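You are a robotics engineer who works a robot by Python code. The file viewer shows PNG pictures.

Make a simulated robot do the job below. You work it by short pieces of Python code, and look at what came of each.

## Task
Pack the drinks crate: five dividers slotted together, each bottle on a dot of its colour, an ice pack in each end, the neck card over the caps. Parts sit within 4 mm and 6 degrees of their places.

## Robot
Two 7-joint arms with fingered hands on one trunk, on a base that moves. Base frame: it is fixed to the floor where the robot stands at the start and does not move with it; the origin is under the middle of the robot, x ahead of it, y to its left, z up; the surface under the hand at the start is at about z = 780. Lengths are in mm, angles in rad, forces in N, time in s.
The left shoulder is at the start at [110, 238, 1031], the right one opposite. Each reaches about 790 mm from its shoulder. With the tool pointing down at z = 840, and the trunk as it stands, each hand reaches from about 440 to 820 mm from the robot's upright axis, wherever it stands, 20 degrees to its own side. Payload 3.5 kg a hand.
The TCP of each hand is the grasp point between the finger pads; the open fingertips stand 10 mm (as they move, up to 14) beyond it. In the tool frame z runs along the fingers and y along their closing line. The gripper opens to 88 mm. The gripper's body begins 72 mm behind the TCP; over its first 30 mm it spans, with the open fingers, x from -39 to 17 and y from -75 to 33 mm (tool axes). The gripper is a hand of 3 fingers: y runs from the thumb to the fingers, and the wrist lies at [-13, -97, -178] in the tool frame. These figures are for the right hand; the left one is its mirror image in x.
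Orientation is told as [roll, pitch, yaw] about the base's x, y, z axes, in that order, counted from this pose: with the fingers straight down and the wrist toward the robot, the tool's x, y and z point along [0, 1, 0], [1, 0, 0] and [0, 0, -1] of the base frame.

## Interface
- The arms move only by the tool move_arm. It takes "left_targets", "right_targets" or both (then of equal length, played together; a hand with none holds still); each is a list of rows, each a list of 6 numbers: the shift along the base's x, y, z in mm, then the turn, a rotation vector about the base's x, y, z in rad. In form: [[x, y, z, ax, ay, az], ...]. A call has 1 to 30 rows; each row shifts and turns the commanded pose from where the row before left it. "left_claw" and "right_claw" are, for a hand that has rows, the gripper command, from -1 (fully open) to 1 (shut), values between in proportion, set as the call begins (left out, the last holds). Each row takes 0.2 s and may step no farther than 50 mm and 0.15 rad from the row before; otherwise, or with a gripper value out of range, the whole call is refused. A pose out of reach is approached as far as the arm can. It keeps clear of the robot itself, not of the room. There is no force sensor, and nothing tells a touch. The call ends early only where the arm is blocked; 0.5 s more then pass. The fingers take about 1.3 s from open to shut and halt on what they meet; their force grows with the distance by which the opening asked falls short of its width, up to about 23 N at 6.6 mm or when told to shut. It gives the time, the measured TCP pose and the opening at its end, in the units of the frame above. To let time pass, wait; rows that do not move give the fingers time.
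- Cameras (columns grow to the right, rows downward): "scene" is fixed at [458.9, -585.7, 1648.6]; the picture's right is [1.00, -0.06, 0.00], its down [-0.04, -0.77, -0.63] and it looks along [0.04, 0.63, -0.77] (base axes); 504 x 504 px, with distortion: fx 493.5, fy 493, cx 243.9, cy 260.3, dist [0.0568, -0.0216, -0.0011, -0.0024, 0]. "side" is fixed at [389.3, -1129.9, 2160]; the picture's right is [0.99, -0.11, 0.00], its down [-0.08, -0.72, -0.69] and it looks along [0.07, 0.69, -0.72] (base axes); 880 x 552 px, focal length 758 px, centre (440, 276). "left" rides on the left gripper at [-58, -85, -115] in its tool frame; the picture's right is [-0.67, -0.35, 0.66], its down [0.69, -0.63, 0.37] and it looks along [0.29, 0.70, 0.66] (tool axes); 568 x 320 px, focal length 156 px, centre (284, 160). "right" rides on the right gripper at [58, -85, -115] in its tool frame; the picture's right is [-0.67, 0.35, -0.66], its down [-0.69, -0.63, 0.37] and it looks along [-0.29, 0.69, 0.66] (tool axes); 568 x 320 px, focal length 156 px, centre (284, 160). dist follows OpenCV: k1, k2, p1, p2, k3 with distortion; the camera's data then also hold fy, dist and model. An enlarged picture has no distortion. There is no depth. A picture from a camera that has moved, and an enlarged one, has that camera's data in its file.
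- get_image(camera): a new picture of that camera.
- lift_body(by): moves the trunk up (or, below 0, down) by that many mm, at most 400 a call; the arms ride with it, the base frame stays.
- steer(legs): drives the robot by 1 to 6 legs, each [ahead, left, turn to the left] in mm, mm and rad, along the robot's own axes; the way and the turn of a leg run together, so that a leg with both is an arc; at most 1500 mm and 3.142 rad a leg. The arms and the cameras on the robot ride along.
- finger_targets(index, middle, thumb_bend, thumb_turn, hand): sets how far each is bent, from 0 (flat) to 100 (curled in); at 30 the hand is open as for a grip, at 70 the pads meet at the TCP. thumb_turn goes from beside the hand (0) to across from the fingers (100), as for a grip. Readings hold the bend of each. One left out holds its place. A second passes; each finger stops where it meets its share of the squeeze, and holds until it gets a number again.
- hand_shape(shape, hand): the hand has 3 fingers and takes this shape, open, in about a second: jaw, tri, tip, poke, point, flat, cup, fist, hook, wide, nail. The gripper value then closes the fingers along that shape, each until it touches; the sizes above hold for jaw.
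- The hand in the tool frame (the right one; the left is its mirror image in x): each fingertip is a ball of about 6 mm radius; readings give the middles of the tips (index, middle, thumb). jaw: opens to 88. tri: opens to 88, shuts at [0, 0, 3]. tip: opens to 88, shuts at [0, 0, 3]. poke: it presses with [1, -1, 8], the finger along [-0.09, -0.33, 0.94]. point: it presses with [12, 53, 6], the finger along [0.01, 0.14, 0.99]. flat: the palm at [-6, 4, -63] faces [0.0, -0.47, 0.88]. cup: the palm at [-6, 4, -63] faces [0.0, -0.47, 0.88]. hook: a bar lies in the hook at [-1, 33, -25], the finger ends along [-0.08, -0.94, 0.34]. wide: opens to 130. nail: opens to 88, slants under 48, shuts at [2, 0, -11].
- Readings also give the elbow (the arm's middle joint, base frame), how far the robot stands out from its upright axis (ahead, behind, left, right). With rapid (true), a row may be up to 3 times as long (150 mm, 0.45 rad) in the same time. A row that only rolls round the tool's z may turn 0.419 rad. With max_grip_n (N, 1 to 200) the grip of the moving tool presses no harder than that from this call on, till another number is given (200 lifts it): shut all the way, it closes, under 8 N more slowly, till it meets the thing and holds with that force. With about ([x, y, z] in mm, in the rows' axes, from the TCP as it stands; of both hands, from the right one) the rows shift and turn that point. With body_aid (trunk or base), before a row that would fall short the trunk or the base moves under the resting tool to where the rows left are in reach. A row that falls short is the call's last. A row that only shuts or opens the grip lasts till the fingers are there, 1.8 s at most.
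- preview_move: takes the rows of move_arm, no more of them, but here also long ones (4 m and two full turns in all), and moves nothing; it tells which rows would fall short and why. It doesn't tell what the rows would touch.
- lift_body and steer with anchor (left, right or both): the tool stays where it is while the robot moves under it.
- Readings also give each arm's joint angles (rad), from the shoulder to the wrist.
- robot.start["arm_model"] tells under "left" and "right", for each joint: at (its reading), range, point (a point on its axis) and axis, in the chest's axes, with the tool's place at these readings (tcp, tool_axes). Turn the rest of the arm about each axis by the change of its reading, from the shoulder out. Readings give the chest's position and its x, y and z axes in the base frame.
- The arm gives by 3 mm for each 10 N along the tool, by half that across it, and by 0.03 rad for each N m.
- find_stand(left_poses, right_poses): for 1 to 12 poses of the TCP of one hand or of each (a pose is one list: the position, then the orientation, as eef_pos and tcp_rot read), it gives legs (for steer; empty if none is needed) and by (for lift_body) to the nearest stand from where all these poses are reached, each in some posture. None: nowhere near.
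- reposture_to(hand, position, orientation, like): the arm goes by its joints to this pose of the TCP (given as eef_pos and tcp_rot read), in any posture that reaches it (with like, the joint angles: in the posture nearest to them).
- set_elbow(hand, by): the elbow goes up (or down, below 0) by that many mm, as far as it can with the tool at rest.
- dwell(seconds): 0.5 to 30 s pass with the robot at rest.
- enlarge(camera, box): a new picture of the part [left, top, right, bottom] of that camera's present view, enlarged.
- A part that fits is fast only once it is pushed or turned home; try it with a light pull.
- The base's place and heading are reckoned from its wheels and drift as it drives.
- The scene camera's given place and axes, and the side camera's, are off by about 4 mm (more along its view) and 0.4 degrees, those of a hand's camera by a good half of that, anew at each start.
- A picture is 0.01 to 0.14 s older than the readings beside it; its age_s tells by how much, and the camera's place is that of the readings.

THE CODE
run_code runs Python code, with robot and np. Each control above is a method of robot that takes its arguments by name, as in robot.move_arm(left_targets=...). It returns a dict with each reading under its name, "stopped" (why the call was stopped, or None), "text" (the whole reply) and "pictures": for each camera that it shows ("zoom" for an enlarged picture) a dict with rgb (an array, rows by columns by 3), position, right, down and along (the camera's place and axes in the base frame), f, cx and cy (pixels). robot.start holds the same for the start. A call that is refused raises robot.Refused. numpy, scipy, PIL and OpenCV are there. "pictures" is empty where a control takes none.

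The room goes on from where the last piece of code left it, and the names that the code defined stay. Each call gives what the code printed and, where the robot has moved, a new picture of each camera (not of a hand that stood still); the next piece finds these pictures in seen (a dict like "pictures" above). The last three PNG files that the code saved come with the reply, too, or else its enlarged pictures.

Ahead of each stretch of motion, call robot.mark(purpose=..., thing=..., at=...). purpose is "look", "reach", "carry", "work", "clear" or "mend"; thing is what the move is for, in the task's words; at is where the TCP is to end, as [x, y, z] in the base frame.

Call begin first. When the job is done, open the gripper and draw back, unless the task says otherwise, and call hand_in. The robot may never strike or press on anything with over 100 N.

Request:
begin()

```text
The code runs in /workdir/runs/start0.
time: 0.0
left_eef_pos: [445.7, 340.1, 1049.4]
left_tcp_rot: [-0.001, 0.001, 0.003]
left_opening: 87.4
left_shape: jaw
left_bend: [30.0, 30.0, 30.0, 97.0]
left_fingertips: [[-4.6, 48.8, 2.3], [8.3, 50.4, 3.2], [-0.5, -50.3, 0.4]]
left_joint angles: [0.895, 2.327, -0.291, 2.159, 2.293, -1.134, 0.923]
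left_elbow: [82.8, 468.8, 1220.5]
right_eef_pos: [459.5, -135.1, 1063.6]
right_tcp_rot: [0.0, 0.001, 0.0]
right_opening: 87.4
right_shape: jaw
right_bend: [30.0, 30.0, 30.0, 97.0]
right_fingertips: [[5.1, 48.4, 1.8], [-9.3, 49.6, 2.7], [0.2, -49.5, 1.1]]
right_joint angles: [2.171, 1.293, -1.133, 2.196, -2.236, 1.997, -2.396]
right_elbow: [309.9, -422.7, 1182.8]
trunk travel left (down, up): [-125.0, 330.0]
robot x, y, heading: [3.5, -1.8, 0.001]
stands out: [524.0, 238.0, 549.0, 487.0]
chest position: [57.1, 0.9, 1037.8]
chest axes: [[0.9587, -0.0002, -0.2846], [0.0, 1.0, -0.0005], [0.2846, 0.0005, 0.9587]]
at 0 s; pictures: scene, right, left, side
```

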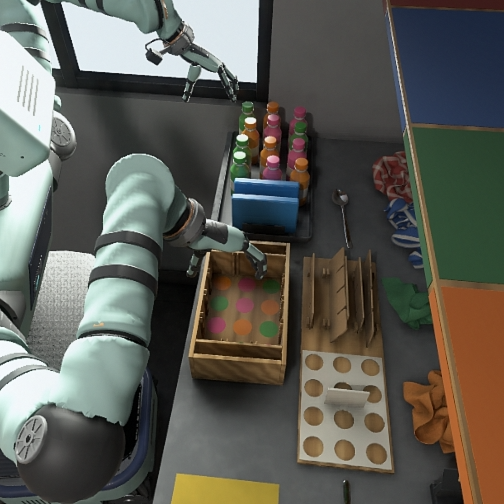

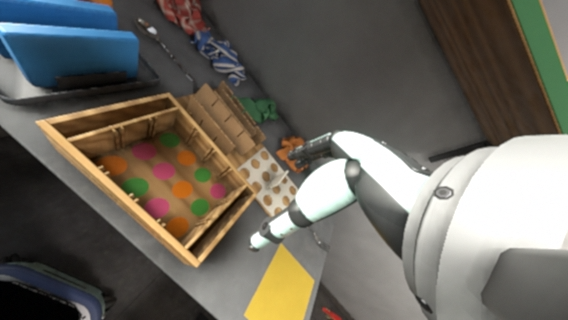

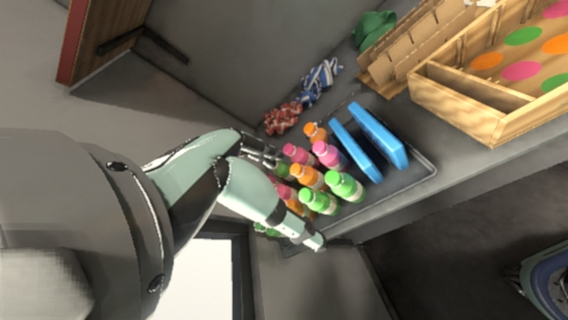

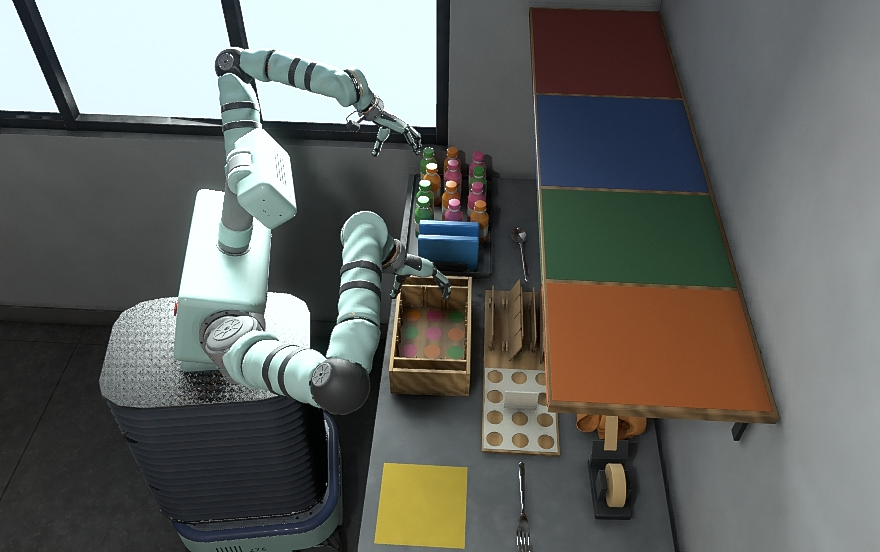

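```python
from PIL import Image
import cv2, os
print(os.getcwd())
print(robot.start.keys())
for k,v in robot.start['pictures'].items():
    print(k,{a:(b if a!='rgb' else b.shape) for a,b in v.items()})
print(robot.start['arm_model'])
Z={}
def zoom(cam,box,name):
    r=robot.enlarge(camera=cam,box=box)
    p=r['pictures']['zoom']; Z[name]=p
    Image.fromarray(p['rgb']).save(name+'.png')
    print(name,{a:(b if a!='rgb' else b.shape) for a,b in p.items()})
    return p
zoom('scene',[175,235,325,385],'crate0')
zoom('scene',[280,235,410,365],'rack0')
zoom('scene',[205,95,355,245],'tray0')
```

```text
/workdir/runs/start0
dict_keys(['stopped', 'text', 'time', 'left_eef_pos', 'left_tcp_rot', 'left_opening', 'left_shape', 'left_bend', 'left_fingertips', 'left_joint angles', 'left_elbow', 'right_eef_pos', 'right_tcp_rot', 'right_opening', 'right_shape', 'right_bend', 'right_fingertips', 'right_joint angles', 'right_elbow', 'trunk travel left (down, up)', 'robot x, y, heading', 'stands out', 'chest position', 'chest axes', 'pictures', 'arm_model'])
scene {'position': array([ 458.9, -585.7, 1648.6]), 'right': array([ 0.9983, -0.0578,  0.    ]), 'down': array([-0.0447, -0.773 , -0.6328]), 'along': array([ 0.0366,  0.6317, -0.7743]), 'f': 493.5, 'cx': 243.9, 'cy': 260.3, 'fy': 493.0, 'dist': array([ 0.0568, -0.0216, -0.0011, -0.0024,  0.    ]), 'model': 'radial', 'age_s': 0.042, 'rgb': (504, 504, 3)}
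right {'position': array([ 374.4,  -75.2, 1179. ]), 'right': array([ 0.3502, -0.6701,  0.6545]), 'down': array([-0.6293, -0.6859, -0.3655]), 'along': array([ 0.6938, -0.2838, -0.6618]), 'f': 156.1, 'cx': 284.0, 'cy': 160.0, 'age_s': 0.048, 'rgb': (320, 568, 3)}
left {'position': array([ 360.3,  282.4, 1163. ]), 'right': array([-0.3485, -0.6706, -0.6548]), 'down': array([-0.6301,  0.6849, -0.366 ]), 'along': array([ 0.6939,  0.2851, -0.6612]), 'f': 156.1, 'cx': 284.0, 'cy': 160.0, 'age_s': 0.055, 'rgb': (320, 568, 3)}
side {'position': array([  389.3, -1129.9,  2160. ]), 'right': array([ 0.9943, -0.1067,  0.    ]), 'down': array([-0.0772, -0.7196, -0.6901]), 'along': array([ 0.0736,  0.6861, -0.7237]), 'f': 758.3, 'cx': 440.0, 'cy': 276.0, 'age_s': 0.048, 'rgb': (552, 880, 3)}
{'left': {'at': [0.89588, 2.32635, -0.29234, 2.1588, 2.29319, -1.13499, 0.92345], 'range': [[-1.15192, 2.96706], [-0.40143, 2.56563], [-2.56563, 2.56563], [0.03491, 2.51327], [-2.86234, 2.86234], [-2.86234, 2.86234], [-3.00197, 3.00197]], 'point': [[36.3, 172.5, 0.6], [51.8, 237.6, 7.8], [20.6, 307.8, 55.4], [-29.2, 469.9, 183.9], [53.6, 444.4, 225.1], [220.0, 352.2, 265.2], [264.3, 352.2, 232.6]], 'axis': [[0.0011, -0.9552, -0.296], [0.6224, -0.231, 0.7478], [0.3454, -0.7763, -0.5273], [0.4933, 0.6281, -0.6018], [-0.8559, 0.4741, -0.2067], [-0.8115, -0.5233, -0.26], [-0.8056, -0.0008, 0.5925]], 'slides': [False, False, False, False, False, False, False], 'tcp': [363.8, 339.6, 122.7], 'tool_axes': [[-0.0012, 1.0, -0.0003], [0.958, 0.0013, 0.2868], [0.2868, 0.0001, -0.958]]}, 'right': {'at': [2.17102, 1.29259, -1.13272, 2.19493, -2.23612, 1.99666, -2.39686], 'range': [[-1.15192, 2.96706], [-0.40143, 2.56563], [-2.56563, 2.56563], [0.03491, 2.51327], [-2.86234, 2.86234], [-2.86234, 2.86234], [-3.00197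, 3.00197]], 'point': [[36.3, -173.6, 0.4], [52.7, -231.8, 30.2], [93.3, -295.8, 79.3], [199.1, -425.0, 211.1], [220.6, -339.7, 249.4], [230.1, -148.3, 282.1], [274.4, -148.3, 249.5]], 'axis': [[-0.0008, -0.9555, 0.295], [0.5675, -0.2434, -0.7866], [0.4493, -0.709, 0.5435], [-0.8066, -0.0603, 0.5881], [0.0492, 0.9845, 0.1685], [0.0545, 0.6369, -0.769], [0.8053, 0.0007, -0.5928]], 'slides': [False, False, False, False, False, False, False], 'tcp': [373.9, -135.5, 139.5], 'tool_axes': [[-0.0006, 1.0, 0.0003], [0.9581, 0.0005, 0.2864], [0.2864, 0.0005, -0.9581]]}}
crate0 {'position': array([ 458.9, -585.7, 1648.6]), 'right': array([ 0.9983, -0.0578,  0.    ]), 'down': array([-0.0447, -0.773 , -0.6328]), 'along': array([ 0.0366,  0.6317, -0.7743]), 'f': 1659.7, 'cx': 231.2, 'cy': 85.1, 'age_s': 0.042, 'rgb': (504, 504, 3)}
rack0 {'position': array([ 458.9, -585.7, 1648.6]), 'right': array([ 0.9983, -0.0578,  0.    ]), 'down': array([-0.0447, -0.773 , -0.6328]), 'along': array([ 0.0366,  0.6317, -0.7743]), 'f': 1914.1, 'cx': -139.1, 'cy': 98.2, 'age_s': 0.042, 'rgb': (504, 504, 3)}
tray0 {'position': array([ 458.9, -585.7, 1648.6]), 'right': array([ 0.9983, -0.0578,  0.    ]), 'down': array([-0.0447, -0.773 , -0.6328]), 'along': array([ 0.0366,  0.6317, -0.7743]), 'f': 1660.6, 'cx': 130.6, 'cy': 554.1, 'age_s': 0.042, 'rgb': (504, 504, 3)}
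at 0 s; pictures: crate0.png, rack0.png, tray0.png
```

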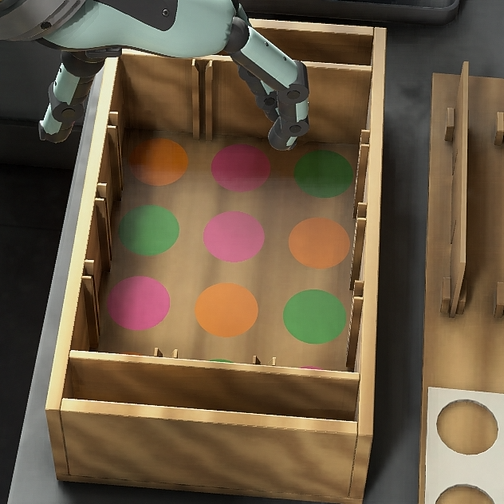

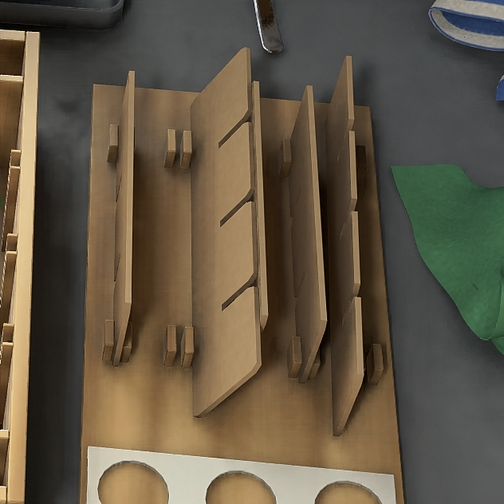

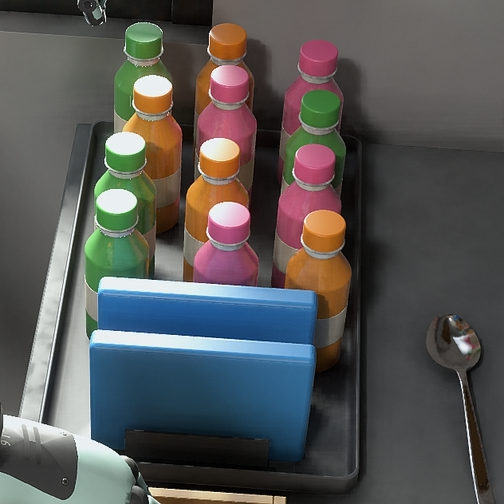

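```python
zoom('side',[470,275,570,375],'rack_side')
zoom('right',[170,70,290,190],'rack_right')
zoom('left',[340,0,500,120],'rack_left')
```

```text
rack_side {'position': array([  389.3, -1129.9,  2160. ]), 'right': array([ 0.9943, -0.1067,  0.    ]), 'down': array([-0.0772, -0.7196, -0.6901]), 'along': array([ 0.0736,  0.6861, -0.7237]), 'f': 4185.8, 'cx': -1.6, 'cy': 5.5, 'age_s': 0.048, 'rgb': (552, 880, 3)}
rack_right {'position': array([ 374.4,  -75.2, 1179. ]), 'right': array([ 0.3502, -0.6701,  0.6545]), 'down': array([-0.6293, -0.6859, -0.3655]), 'along': array([ 0.6938, -0.2838, -0.6618]), 'f': 416.2, 'cx': 428.0, 'cy': 240.0, 'age_s': 0.048, 'rgb': (320, 568, 3)}
rack_left {'position': array([ 360.3,  282.4, 1163. ]), 'right': array([-0.3485, -0.6706, -0.6548]), 'down': array([-0.6301,  0.6849, -0.366 ]), 'along': array([ 0.6939,  0.2851, -0.6612]), 'f': 416.2, 'cx': -78.7, 'cy': 426.7, 'age_s': 0.055, 'rgb': (320, 568, 3)}
at 0 s; pictures: rack_side.png, rack_right.png, rack_left.png
```

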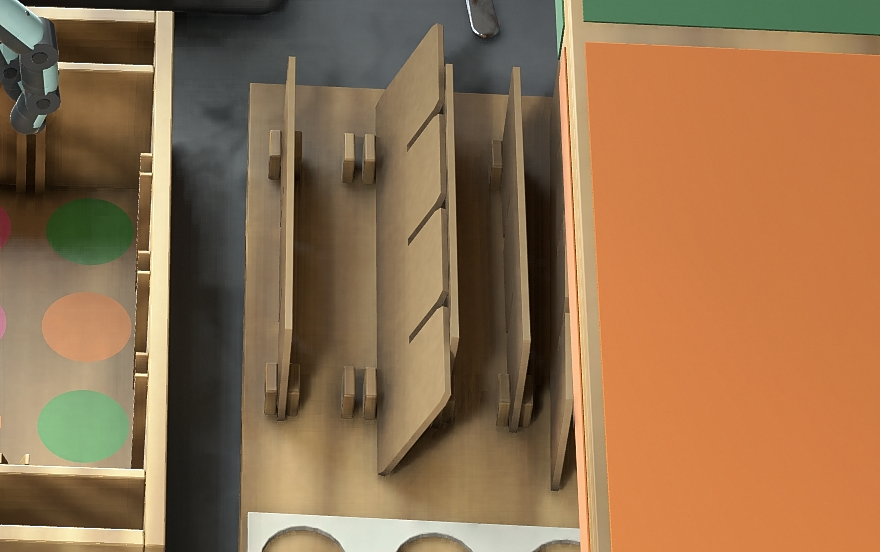

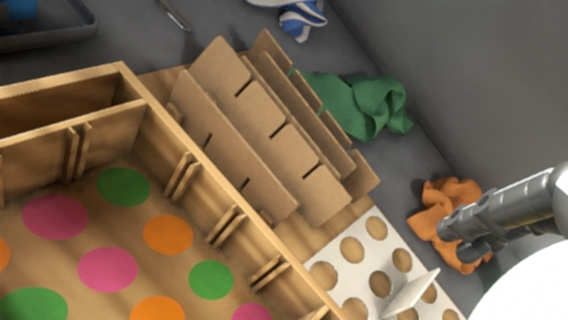

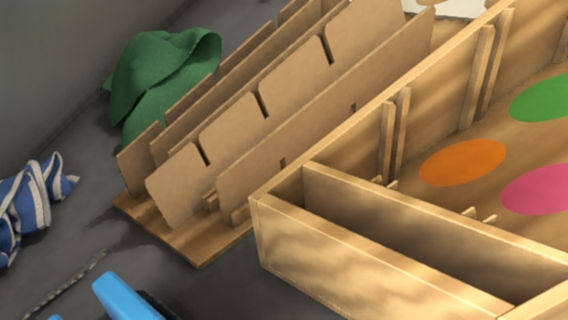

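```python
zoom('scene',[298,243,382,327],'rackA')
zoom('scene',[298,280,382,364],'rackB')
zoom('scene',[280,345,410,475],'card0')
```

```text
rackA {'position': array([ 458.9, -585.7, 1648.6]), 'right': array([ 0.9983, -0.0578,  0.    ]), 'down': array([-0.0447, -0.773 , -0.6328]), 'along': array([ 0.0366,  0.6317, -0.7743]), 'f': 2960.2, 'cx': -323.4, 'cy': 103.6, 'age_s': 0.042, 'rgb': (504, 504, 3)}
rackB {'position': array([ 458.9, -585.7, 1648.6]), 'right': array([ 0.9983, -0.0578,  0.    ]), 'down': array([-0.0447, -0.773 , -0.6328]), 'along': array([ 0.0366,  0.6317, -0.7743]), 'f': 2963.1, 'cx': -324.0, 'cy': -118.2, 'age_s': 0.042, 'rgb': (504, 504, 3)}
card0 {'position': array([ 458.9, -585.7, 1648.6]), 'right': array([ 0.9983, -0.0578,  0.    ]), 'down': array([-0.0447, -0.773 , -0.6328]), 'along': array([ 0.0366,  0.6317, -0.7743]), 'f': 1923.8, 'cx': -140.6, 'cy': -327.9, 'age_s': 0.042, 'rgb': (504, 504, 3)}
at 0 s; pictures: rackA.png, rackB.png, card0.png
```

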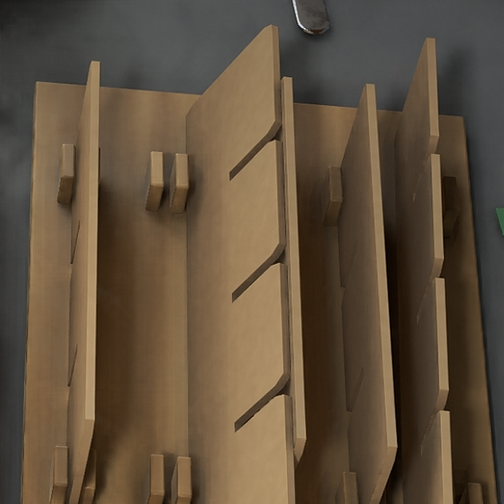

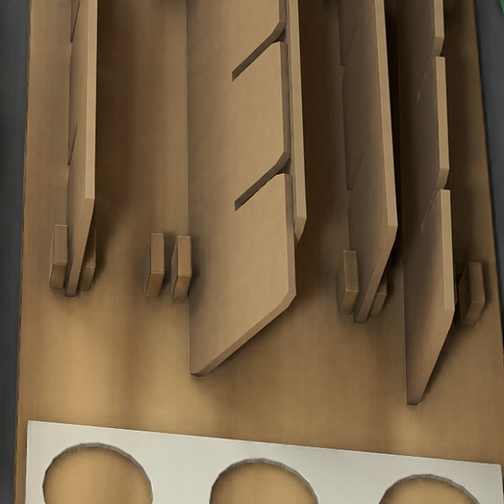

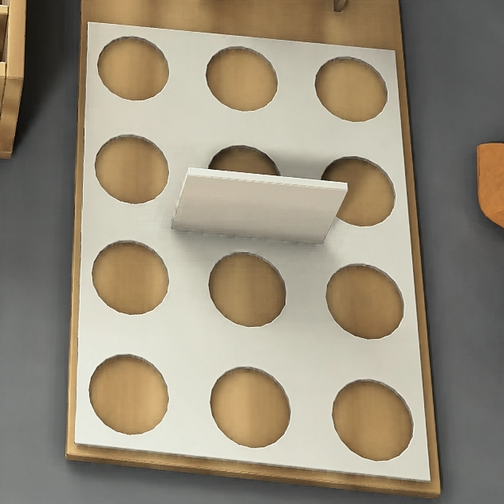

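```python
import numpy as np, cv2
from PIL import Image, ImageDraw
from scipy.spatial.transform import Rotation as Rot
from scipy.optimize import least_squares
np.set_printoptions(precision=2,suppress=True,linewidth=160)
def axes(p):
    R=np.array([p['right'],p['down'],p['along']],float)
    U,_,Vt=np.linalg.svd(R); return U@Vt
def proj(p,X):
    X=np.asarray(X,float); c=(X-p['position'])@axes(p).T
    x=c[...,0]/c[...,2]; y=c[...,1]/c[...,2]
    if 'dist' in p and p['dist'] is not None:
        k1,k2,p1,p2,k3=p['dist']; r2=x*x+y*y; g=1+k1*r2+k2*r2**2+k3*r2**3
        x,y=x*g+2*p1*x*y+p2*(r2+2*x*x), y*g+p1*(r2+2*y*y)+2*p2*x*y
    return np.stack([p['f']*x+p['cx'],p.get('fy',p['f'])*y+p['cy']],-1)
def ray(p,uv):
    x=(uv[0]-p['cx'])/p['f']; y=(uv[1]-p['cy'])/p.get('fy',p['f'])
    if 'dist' in p and p['dist'] is not None:
        x,y=cv2.undistortPoints(np.array([[[x,y]]],float),np.eye(3),np.array(p['dist']))[0,0]
    d=np.array([x,y,1.])@axes(p); return d/np.linalg.norm(d)
def onz(p,uv,z):
    d=ray(p,uv); return p['position']+d*(z-p['position'][2])/d[2]
def tri(*obs):
    A=np.zeros((3,3));b=np.zeros(3)
    for p,uv in obs:
        d=ray(p,uv);M=np.eye(3)-np.outer(d,d);A+=M;b+=M@p['position']
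    X=np.linalg.solve(A,b)
    res=[np.linalg.norm(np.cross(X-p['position'],ray(p,uv))) for p,uv in obs]
    return X,np.array(res)
def mosaic(cam,box,scale=6):
    # virtual undistorted picture made from enlarged tiles
    base=robot.get_image(camera=cam)['pictures'][cam]
    H,W=base['rgb'].shape[:2]
    tw,th=W/scale,H/scale
    l,t,r,b=box
    f=base['f']*scale
    out=dict(position=base['position'],right=base['right'],down=base['down'],along=base['along'],f=f,cx=(base['cx']-l)*scale,cy=(base['cy']-t)*scale)
    OW,OH=int((r-l)*scale),int((b-t)*scale)
    acc=np.zeros((OH,OW,3),np.float32);wt=np.zeros((OH,OW),np.float32)
    nx=max(1,int(np.ceil((r-l-tw)/(tw*0.85)))+1); ny=max(1,int(np.ceil((b-t-th)/(th*0.85)))+1)
    for x0 in np.linspace(l,max(l,r-tw),nx):
        for y0 in np.linspace(t,max(t,b-th),ny):
            x0=min(x0,W-tw);y0=min(y0,H-th)
            p=robot.enlarge(camera=cam,box=[int(x0),int(y0),int(x0)+int(tw),int(y0)+int(th)])['pictures']['zoom']
            s=f/p['f']
            M=np.array([[s,0,out['cx']-s*p['cx']+0.5*s-0.5],[0,s,out['cy']-s*p['cy']+0.5*s-0.5]])
            h,w=p['rgb'].shape[:2]
            wy=np.minimum(np.arange(h)+1,h-np.arange(h))[:,None];wx=np.minimum(np.arange(w)+1,w-np.arange(w))[None,:]
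            ww=(np.minimum(wy,wx).astype(np.float32))**2
            im=cv2.warpAffine(p['rgb'].astype(np.float32),M,(OW,OH),flags=cv2.INTER_LINEAR,borderMode=cv2.BORDER_REPLICATE)
            w2=cv2.warpAffine(ww,M,(OW,OH))
            acc+=im*w2[...,None];wt+=w2
    out['rgb']=(acc/np.maximum(wt,1e-6)[...,None]).clip(0,255).astype(np.uint8)
    return out
def show(p,name,box=None,s=1,grid=50,pts=None,lines=None,gam=1.0):
    im=p['rgb']
    if gam!=1: im=(255*(im/255.)**gam).astype(np.uint8)
    if box is None: box=[0,0,im.shape[1],im.shape[0]]
    l,t,r,b=[int(v) for v in box]
    I=Image.fromarray(im).crop((l,t,r,b)).resize((int((r-l)*s),int((b-t)*s)),Image.BICUBIC)
    D=ImageDraw.Draw(I)
    if grid:
        for x in range((l//grid+1)*grid,r,grid):
            D.line([((x-l)*s,0),((x-l)*s,6)],fill=(255,255,0));D.text(((x-l)*s+2,6),str(x),fill=(255,255,0))
        for y in range((t//grid+1)*grid,b,grid):
            D.line([(0,(y-t)*s),(6,(y-t)*s)],fill=(255,255,0));D.text((8,(y-t)*s-5),str(y),fill=(255,255,0))
    if lines is not None:
        for L in lines:
            col=(0,255,255)
            if isinstance(L,tuple): L,col=L
            uv=(proj(p,np.array(L))-[l,t])*s
            D.line([tuple(q) for q in uv],fill=col,width=1)
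    if pts is not None:
        for X in pts:
            u,v=(proj(p,X)-[l,t])*s
            D.line([(u-4,v),(u+4,v)],fill=(255,0,0));D.line([(u,v-4),(u,v+4)],fill=(255,0,0))
    I.save(name+'.png')
import time
t0=time.time()
MS=mosaic('scene',[180,90,410,480]); print(time.time()-t0)
MD=mosaic('side',[380,135,570,465]); print(time.time()-t0)
MR=mosaic('right',[0,0,340,290],scale=4)
ML=mosaic('left',[230,0,568,270],scale=4)
S0=dict(MS=MS,MD=MD,MR=MR,ML=ML)
show(MS,'ms',box=[0,850,1380,1850],grid=100)
show(MR,'mr',grid=100)
show(ML,'ml',grid=100)
print(robot.get_image(camera='scene').get('time'))
```

```text
26.381007194519043
39.9872362613678
None
at 0 s; pictures: ms.png, mr.png, ml.png
```

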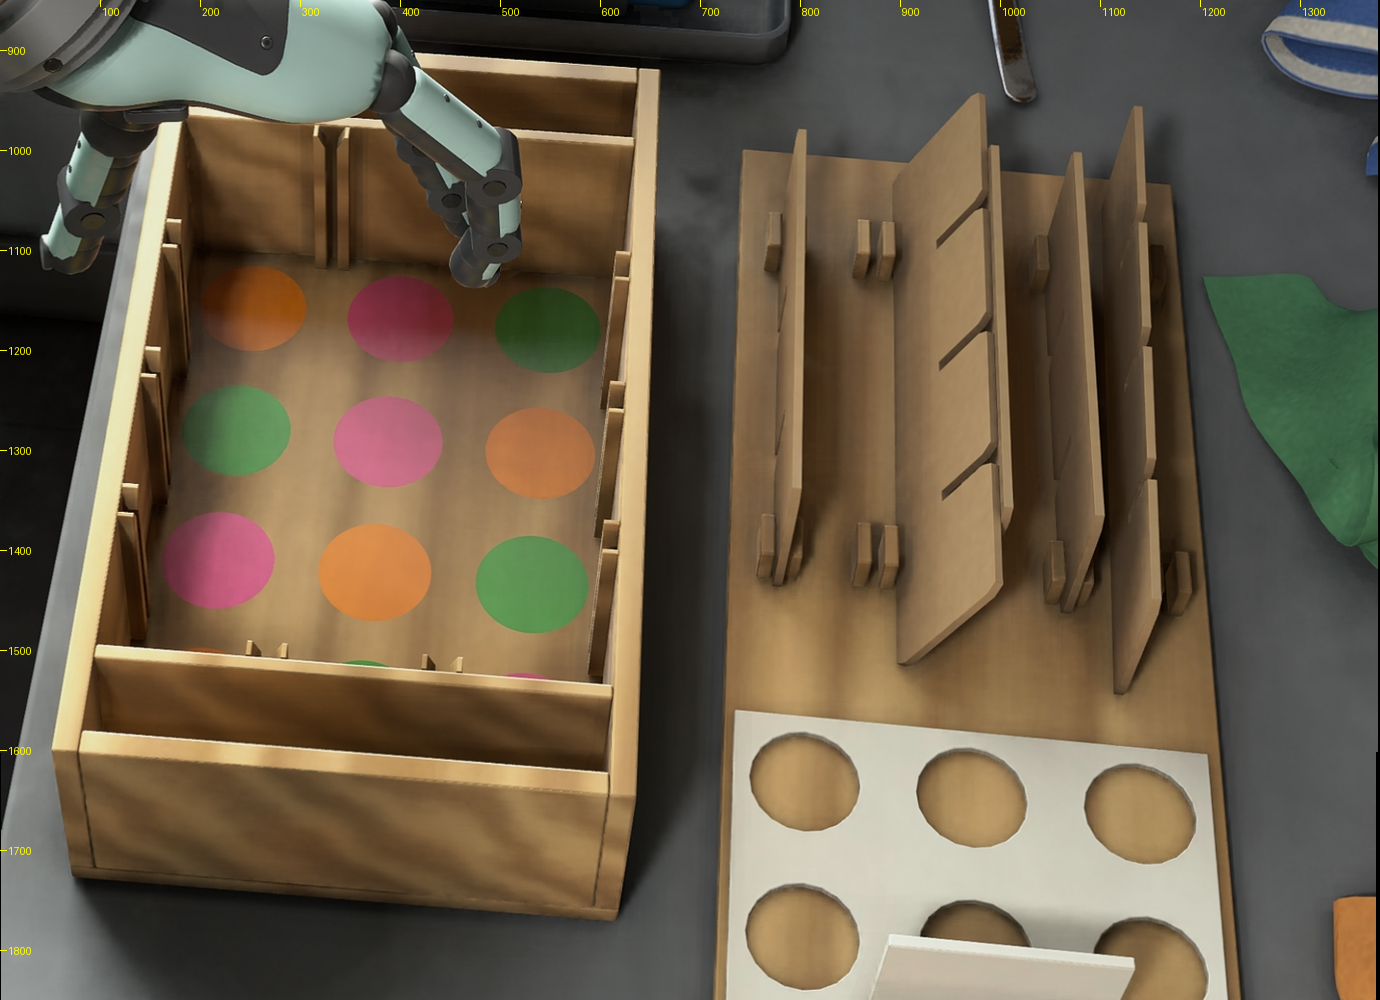

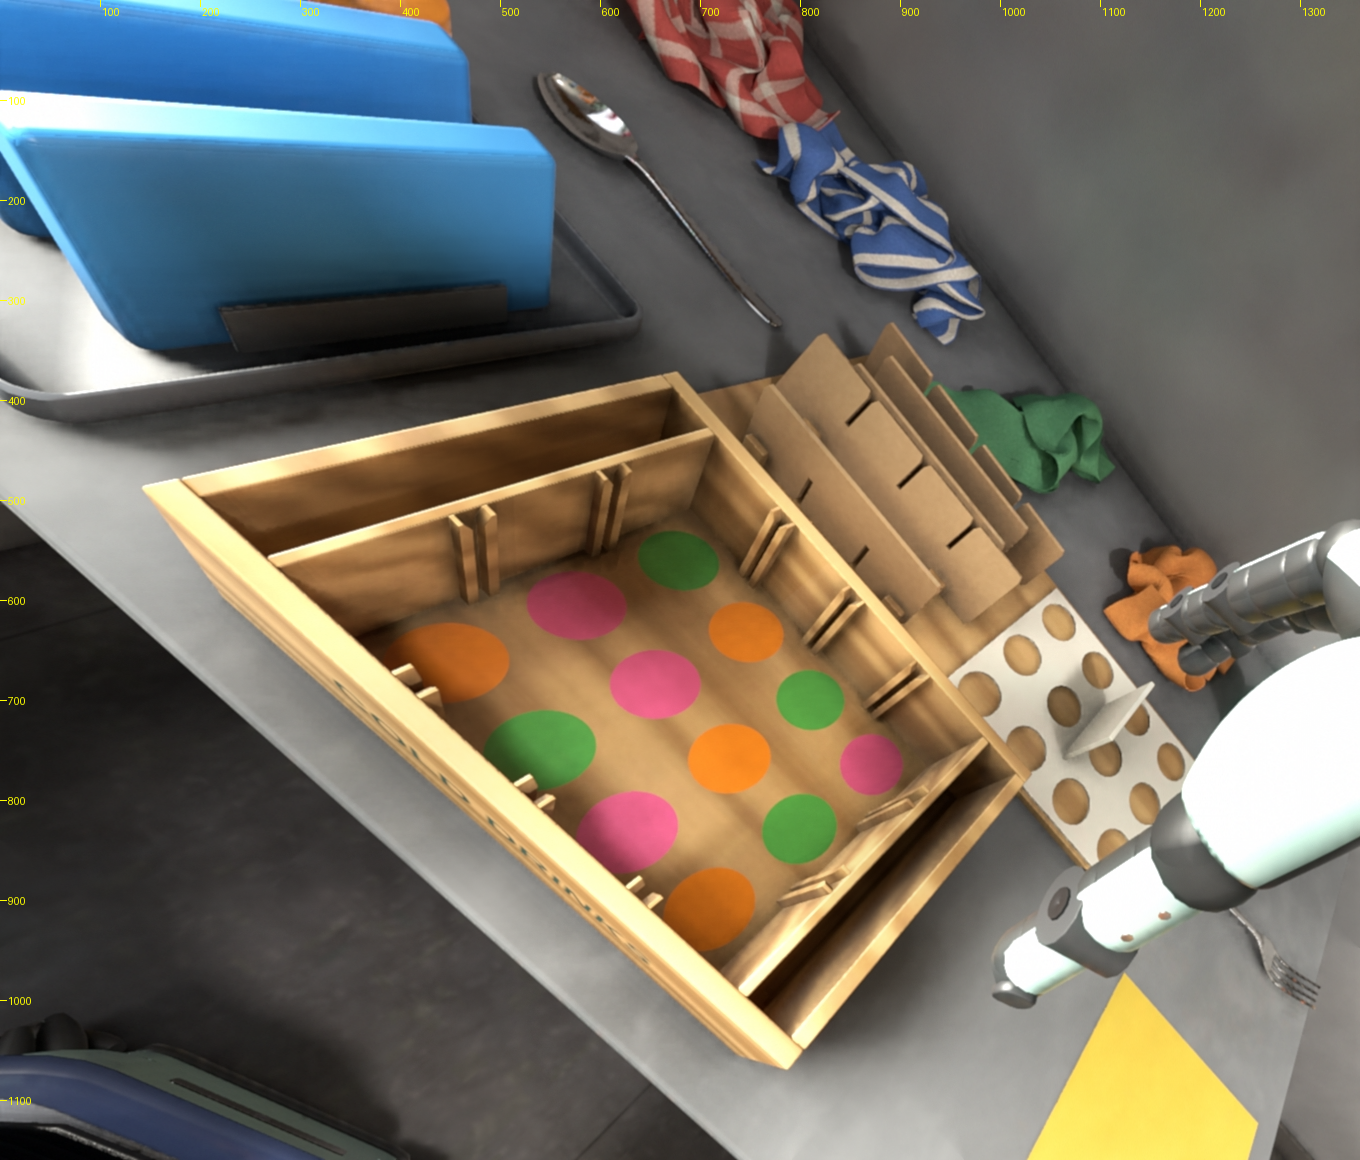

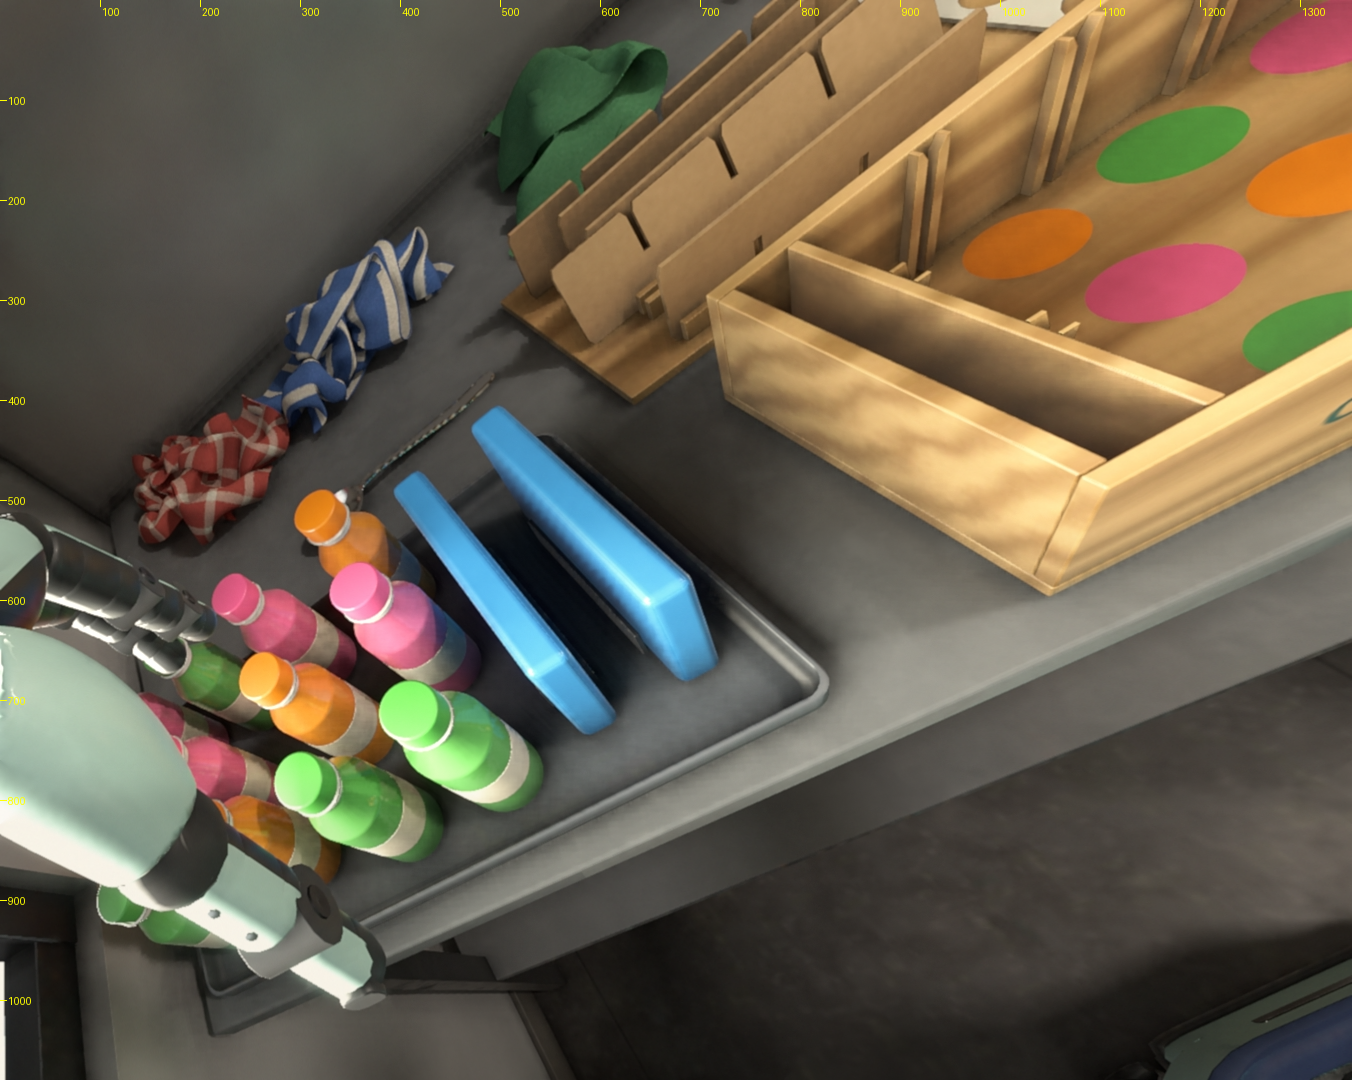

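```python
show(MS,'ms1',box=[0,0,1000,950],grid=100)
show(MD,'md1',box=[0,780,1140,1980],grid=100)
show(MD,'md2',box=[0,0,900,900],grid=100)
```

```text
at 0 s; pictures: ms1.png, md1.png, md2.png
```

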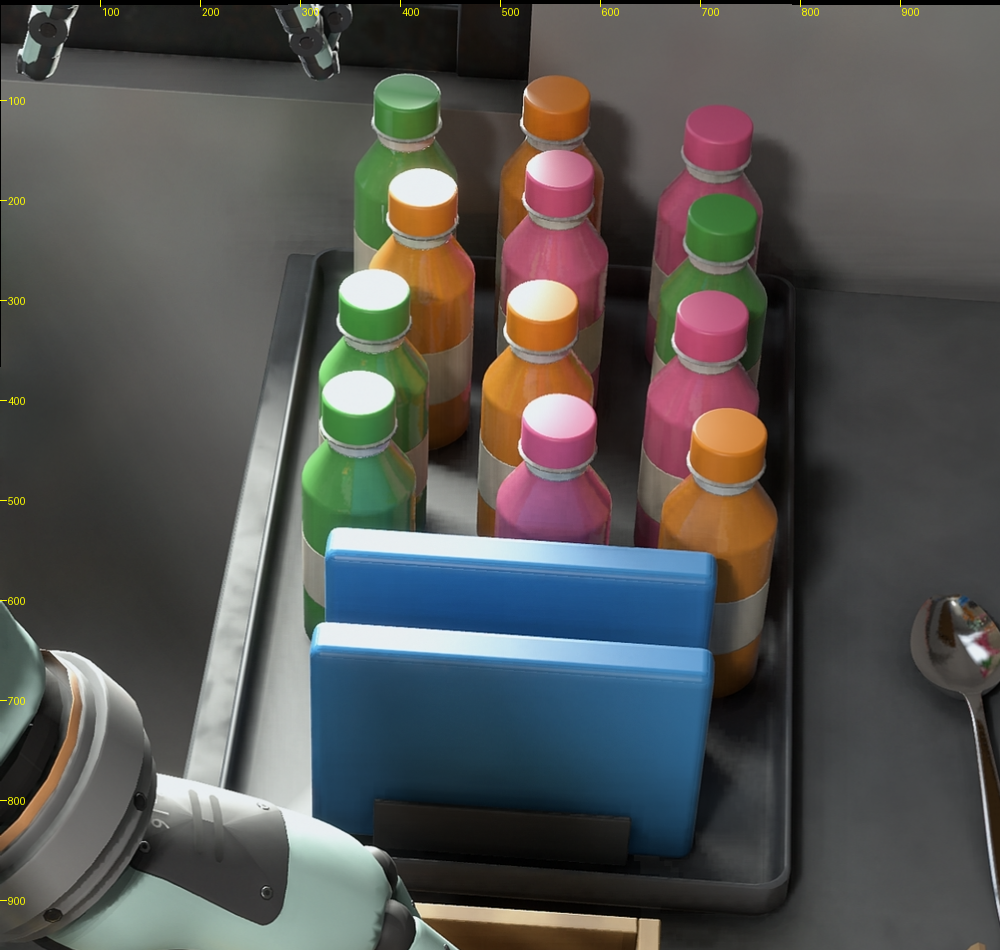

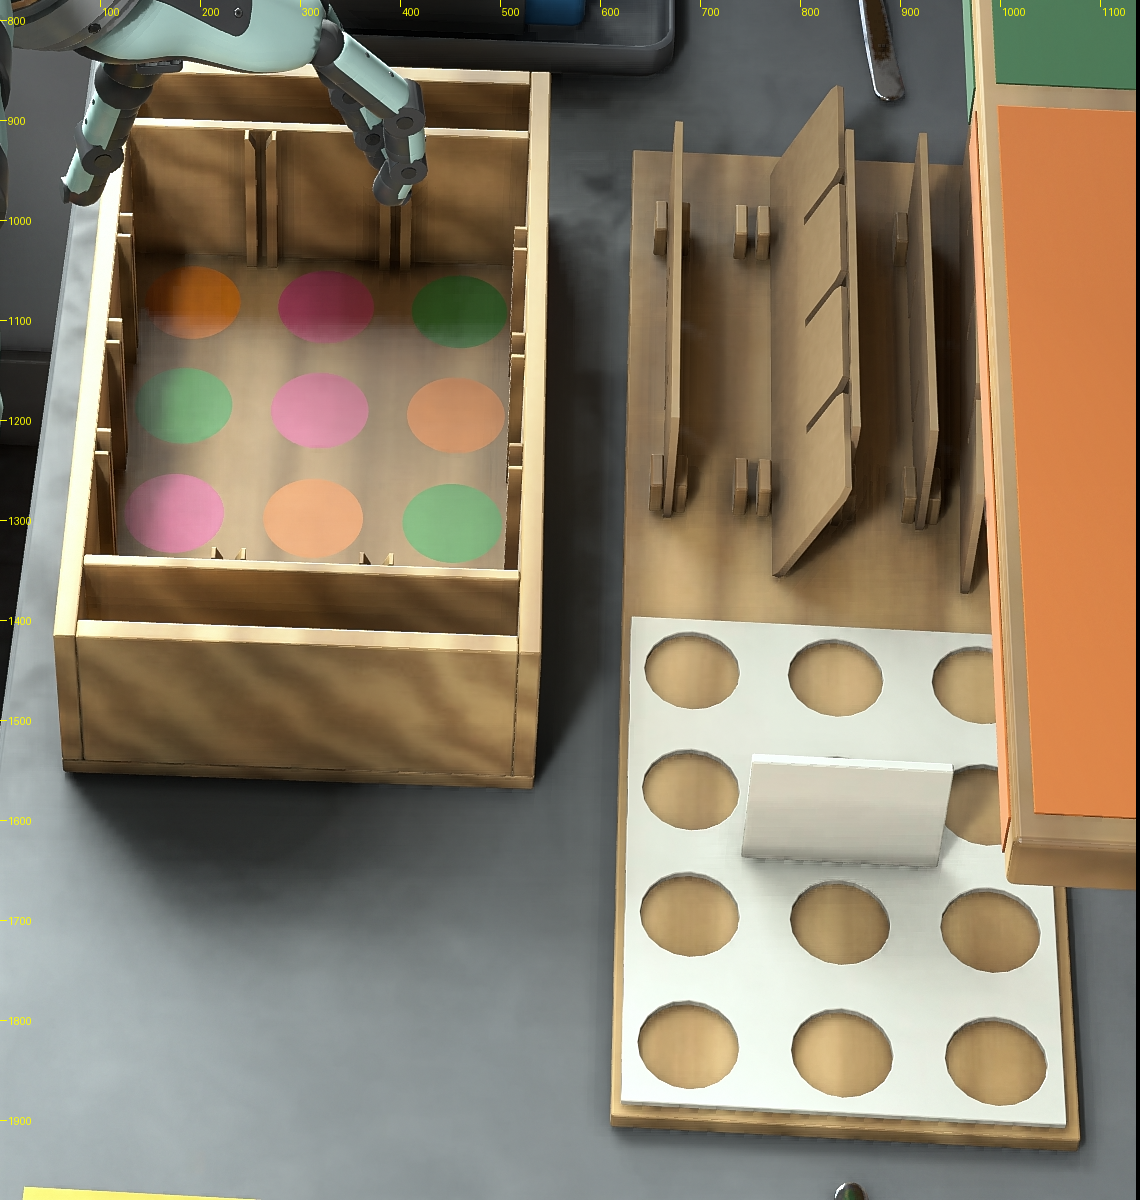

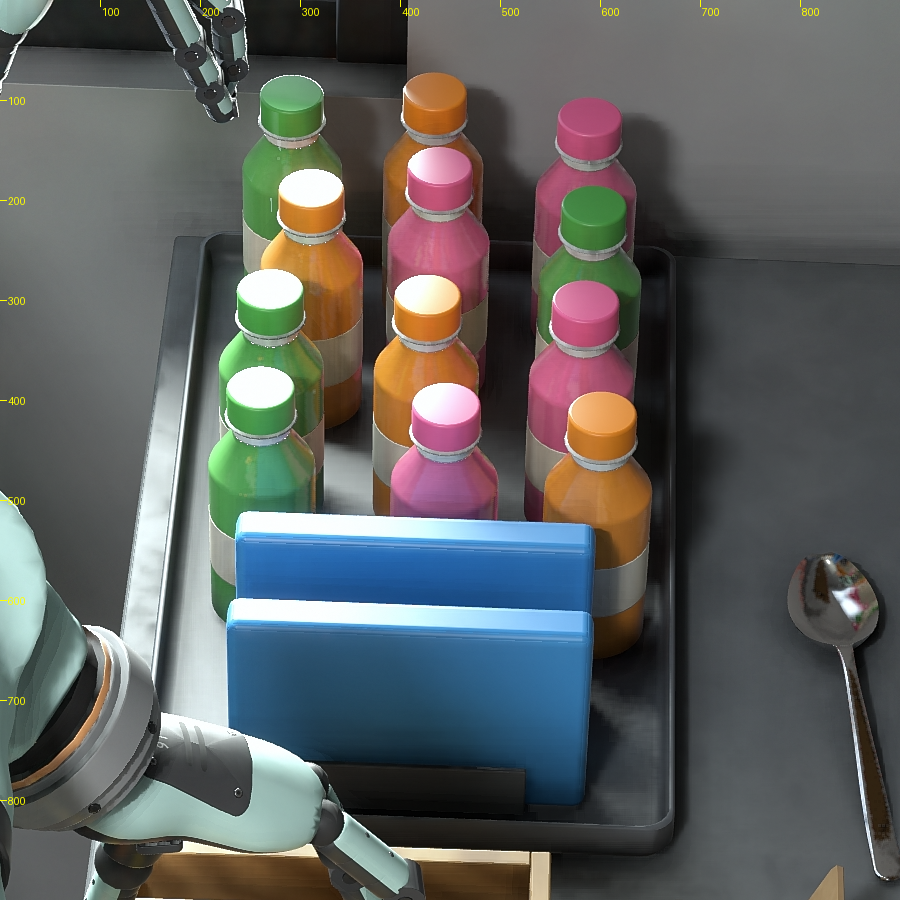

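```python
def blob_center(p,uv,z,rad_mm=26,thr=None):
    # rectify round uv on plane z, segment by chroma, fit circle
    C=onz(p,uv,z); n=260; s=0.2
    g=(np.arange(n)-n/2+0.5)*s
    X=np.stack([C[0]+g[None,:]+0*g[:,None],C[1]+g[:,None]+0*g[None,:],np.full((n,n),z)],-1)
    m=(proj(p,X)-0.5).astype(np.float32)
    im=cv2.remap(p['rgb'],m[...,0],m[...,1],cv2.INTER_LINEAR).astype(float)
    ch=im/ (im.sum(-1,keepdims=True)+1)
    c0=np.median(ch[n//2-20:n//2+20,n//2-20:n//2+20].reshape(-1,3),0)
    d=np.linalg.norm(ch-c0,axis=-1); d=cv2.GaussianBlur(d,(0,0),1.5)
    pts=[]
    rr=np.arange(60,120)
    for a in np.linspace(0,2*np.pi,72,endpoint=False):
        xs=(n/2-0.5+rr*np.cos(a)).astype(np.float32);ys=(n/2-0.5+rr*np.sin(a)).astype(np.float32)
        v=cv2.remap(d.astype(np.float32),xs[None],ys[None],cv2.INTER_LINEAR)[0]
        gr=np.gradient(v);k=np.argmax(gr)
        pts.append([rr[k]*s*np.cos(a),rr[k]*s*np.sin(a)])
    pts=np.array(pts)
    r=least_squares(lambda q:np.linalg.norm(pts-q[:2],axis=1)-q[2],[0,0,18],loss='cauchy',f_scale=0.2)
    Cc=C+[r.x[0],r.x[1],0]
    return proj(p,Cc),r.x[2],np.median(np.abs(r.fun))
dots={'MS':{(0,3):(254,1157),(1,3):(400,1168),(2,3):(547,1179),(0,2):(236,1280),(1,2):(388,1291),(2,2):(540,1303),(0,1):(218,1409),(1,1):(374,1421),(2,1):(531,1434)},
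'MD':{(0,3):(193,1082),(1,3):(326,1087),(2,3):(459,1091),(0,2):(184,1185),(1,2):(319,1190),(2,2):(455,1195),(0,1):(175,1293),(1,1):(313,1298),(2,1):(452,1303)},
'MR':{(0,3):(452,661),(1,3):(576,605),(2,3):(678,560),(0,2):(540,749),(1,2):(655,684),(2,2):(746,632),(0,1):(628,832),(1,1):(729,758),(2,1):(810,699),(0,0):(709,908),(1,0):(799,828),(2,0):(871,764)},
'ML':{(2,2):(1028,243),(2,1):(1172,144),(1,2):(1166,283)}}
OBS={}
for c,dd in dots.items():
    for k,uv in dd.items():
        q,r,e=blob_center(S0[c],uv,786)
        OBS.setdefault(('dot',)+k,{})[c]=q
        print(c,k,q,round(r,2),round(e,2),onz(S0[c],q,786))
for k,o in OBS.items():
    if len(o)>1: print(k,*tri(*[(S0[c],uv) for c,uv in o.items()]))
```

```text
MS (0, 3) [ 253.03 1157.87] 19.38 0.14 [448.78  57.18 786.  ]
MS (1, 3) [ 400.44 1168.84] 19.21 0.06 [501.84  49.17 786.  ]
MS (2, 3) [ 547.67 1179.73] 19.09 0.07 [554.53  41.24 786.  ]
MS (0, 2) [ 236.36 1279.97] 19.11 0.03 [441.34   4.15 786.  ]
MS (1, 2) [ 387.94 1291.23] 19.16 0.06 [494.21  -3.68 786.  ]
MS (2, 2) [ 540.23 1302.82] 19.17 0.07 [547.  -11.6 786. ]
MS (0, 1) [ 217.97 1409.92] 19.21 0.06 [433.69 -48.74 786.  ]
MS (1, 1) [ 374.79 1422.13] 19.21 0.07 [486.63 -56.63 786.  ]
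MS (2, 1) [ 532.23 1434.1 ] 19.03 0.05 [539.46 -64.4  786.  ]
MD (0, 3) [ 192.37 1082.16] 19.27 0.13 [448.95  50.86 786.  ]
MD (1, 3) [ 326.19 1086.82] 19.06 0.06 [501.61  42.76 786.  ]
MD (2, 3) [ 459.51 1091.68] 18.91 0.08 [553.96  34.59 786.  ]
MD (0, 2) [ 183.59 1185.49] 18.97 0.07 [441.24  -1.61 786.  ]
MD (1, 2) [ 319.72 1190.32] 19.0 0.08 [493.72  -9.68 786.  ]
MD (2, 2) [ 455.88 1195.16] 19.04 0.09 [546.12 -17.75 786.  ]
MD (0, 1) [ 174.05 1293.11] 19.07 0.08 [433.38 -54.04 786.  ]
MD (1, 1) [ 313.15 1298.16] 19.1 0.08 [485.9  -62.12 786.  ]
MD (2, 1) [ 452.37 1303.1 ] 18.9 0.04 [538.38 -70.14 786.  ]
MR (0, 3) [448.7  662.19] 19.24 0.12 [454.95  45.74 786.  ]
MR (1, 3) [578.86 604.78] 19.21 0.09 [508.1   37.95 786.  ]
MR (2, 3) [679.94 560.37] 18.82 0.08 [560.71  30.15 786.  ]
MR (0, 2) [542.05 749.71] 18.97 0.07 [447.29  -7.29 786.  ]
MR (1, 2) [657.2  683.65] 19.18 0.08 [500.4  -15.04 786.  ]
MR (2, 2) [747.44 631.83] 19.0 0.09 [553.16 -22.72 786.  ]
MR (0, 1) [628.99 831.68] 19.26 0.09 [439.51 -60.24 786.  ]
MR (1, 1) [730.93 757.99] 18.99 0.07 [492.67 -67.97 786.  ]
MR (2, 1) [811.52 699.68] 18.73 0.07 [545.6  -75.65 786.  ]
MR (0, 0) [711.05 908.32] 19.06 0.07 [ 431.93 -113.29  786.  ]
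MR (1, 0) [800.85 828.17] 18.85 0.08 [ 485.03 -120.99  786.  ]
MR (2, 0) [872.47 764.19] 19.11 0.09 [ 538.03 -128.64  786.  ]
ML (2, 2) [1024.41  243.96] 18.83 0.11 [549.95 -18.02 786.  ]
ML (2, 1) [1169.46  145.23] 18.61 0.1 [542.05 -69.98 786.  ]
ML (1, 2) [1161.24  283.28] 18.9 0.08 [497.76 -10.48 786.  ]
('dot', 0, 3) [449.52  40.15 803.65] [3.15 3.6  1.78]
('dot', 1, 3) [501.24  33.08 802.55] [3.16 3.47 1.17]
('dot', 2, 3) [552.85  26.23 801.01] [3.32 3.36 0.7 ]
('dot', 0, 2) [442.26 -10.02 801.37] [3.07 3.6  2.14]
('dot', 1, 2) [495.86 -11.01 789.84] [4.36 2.74 5.68 2.98]
('dot', 2, 2) [548.03 -18.73 789.82] [4.15 2.76 5.57 3.06]
('dot', 0, 1) [434.78 -60.71 799.63] [3.03 3.61 2.44]
('dot', 1, 1) [486.58 -68.28 799.35] [2.98 3.63 1.98]
('dot', 2, 1) [540.43 -70.97 789.68] [4.01 2.82 5.7  3.35]
at 0 s; pictures: none, as the robot has not moved
```

```python
def patches(items,name,half=14,s=5,cols=8,gam=1.0):
    w=2*half*s; rows=(len(items)+cols-1)//cols
    out=Image.new('RGB',(cols*(w+4),rows*(w+16)))
    D=ImageDraw.Draw(out)
    for n,(lab,p,uv) in enumerate(items):
        u,v=uv
        M=np.array([[1/s,0,u-half+0.5/s-0.5],[0,1/s,v-half+0.5/s-0.5]])
        im=cv2.warpAffine(p['rgb'],M,(w,w),flags=cv2.INTER_CUBIC|cv2.WARP_INVERSE_MAP)
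        im=im.astype(float);lo,hi=np.percentile(im,1),np.percentile(im,99.5)
        im=(((im-lo)/(hi-lo+1)).clip(0,1)**gam*255).astype(np.uint8)
        x0=(n%cols)*(w+4);y0=(n//cols)*(w+16)
        out.paste(Image.fromarray(im),(x0,y0+14));D.text((x0,y0+1),f'{lab} {u:.0f},{v:.0f}',fill=(255,255,0))
        cx=x0+w/2;cy=y0+14+w/2
        for a,b in[((-12,0),(-3,0)),((3,0),(12,0)),((0,-12),(0,-3)),((0,3),(0,12))]:
            D.line([(cx+a[0],cy+a[1]),(cx+b[0],cy+b[1])],fill=(0,255,255))
    out.save(name+'.png')
PK={'A':{'MS':(52,1600),'MD':(54,1415),'MR':(787,1070)},
'B':{'MS':(636,1647),'MD':(541,1433),'MR':(1031,774)},
'C':{'MS':(660,920),'MD':(550,852),'MR':(678,372),'ML':(707,296)},
'D':{'MR':(142,488),'ML':(1110,488)},
'Ab':{'MS':(73,1725),'MD':(63,1551)},'Bb':{'MS':(616,1769),'MD':(533,1568)},
'Db':{'ML':(1049,596)},'Cb':{'ML':(725,399)},
'R1':{'MS':(743,1000),'MD':(634,930),'ML':(633,399)},'R2':{'MS':(1171,1035),'ML':(502,305)},
'K1':{'MS':(735,1560),'MD':(632,1397)},'K2':{'MS':(1208,1604),'MR':(1057,587)},
'iw1':{'MS':(96,1495),'MD':(85,1335),'MR':(738,986)},'iw2':{'MS':(613,1536),'MD':(519,1351),'MR':(980,738)},
'iw3':{'MS':(633,995),'MD':(528,917),'MR':(716,436),'ML':(799,241)},
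'ew1':{'MS':(81,1598),'MD':(77,1416),'MR':(803,1047)},'ew2':{'MS':(608,1644),'MD':(518,1432)},
'ew3':{'MS':(637,918),'MD':(530,851),'MR':(664,375),'ML':(719,301)},'ew4':{'MR':(178,479),'ML':(1083,477)},
}
patches([(k+' '+c,S0[c],uv) for k,o in PK.items() for c,uv in o.items()],'pat')
```

```text
at 0 s; pictures: pat.png
```

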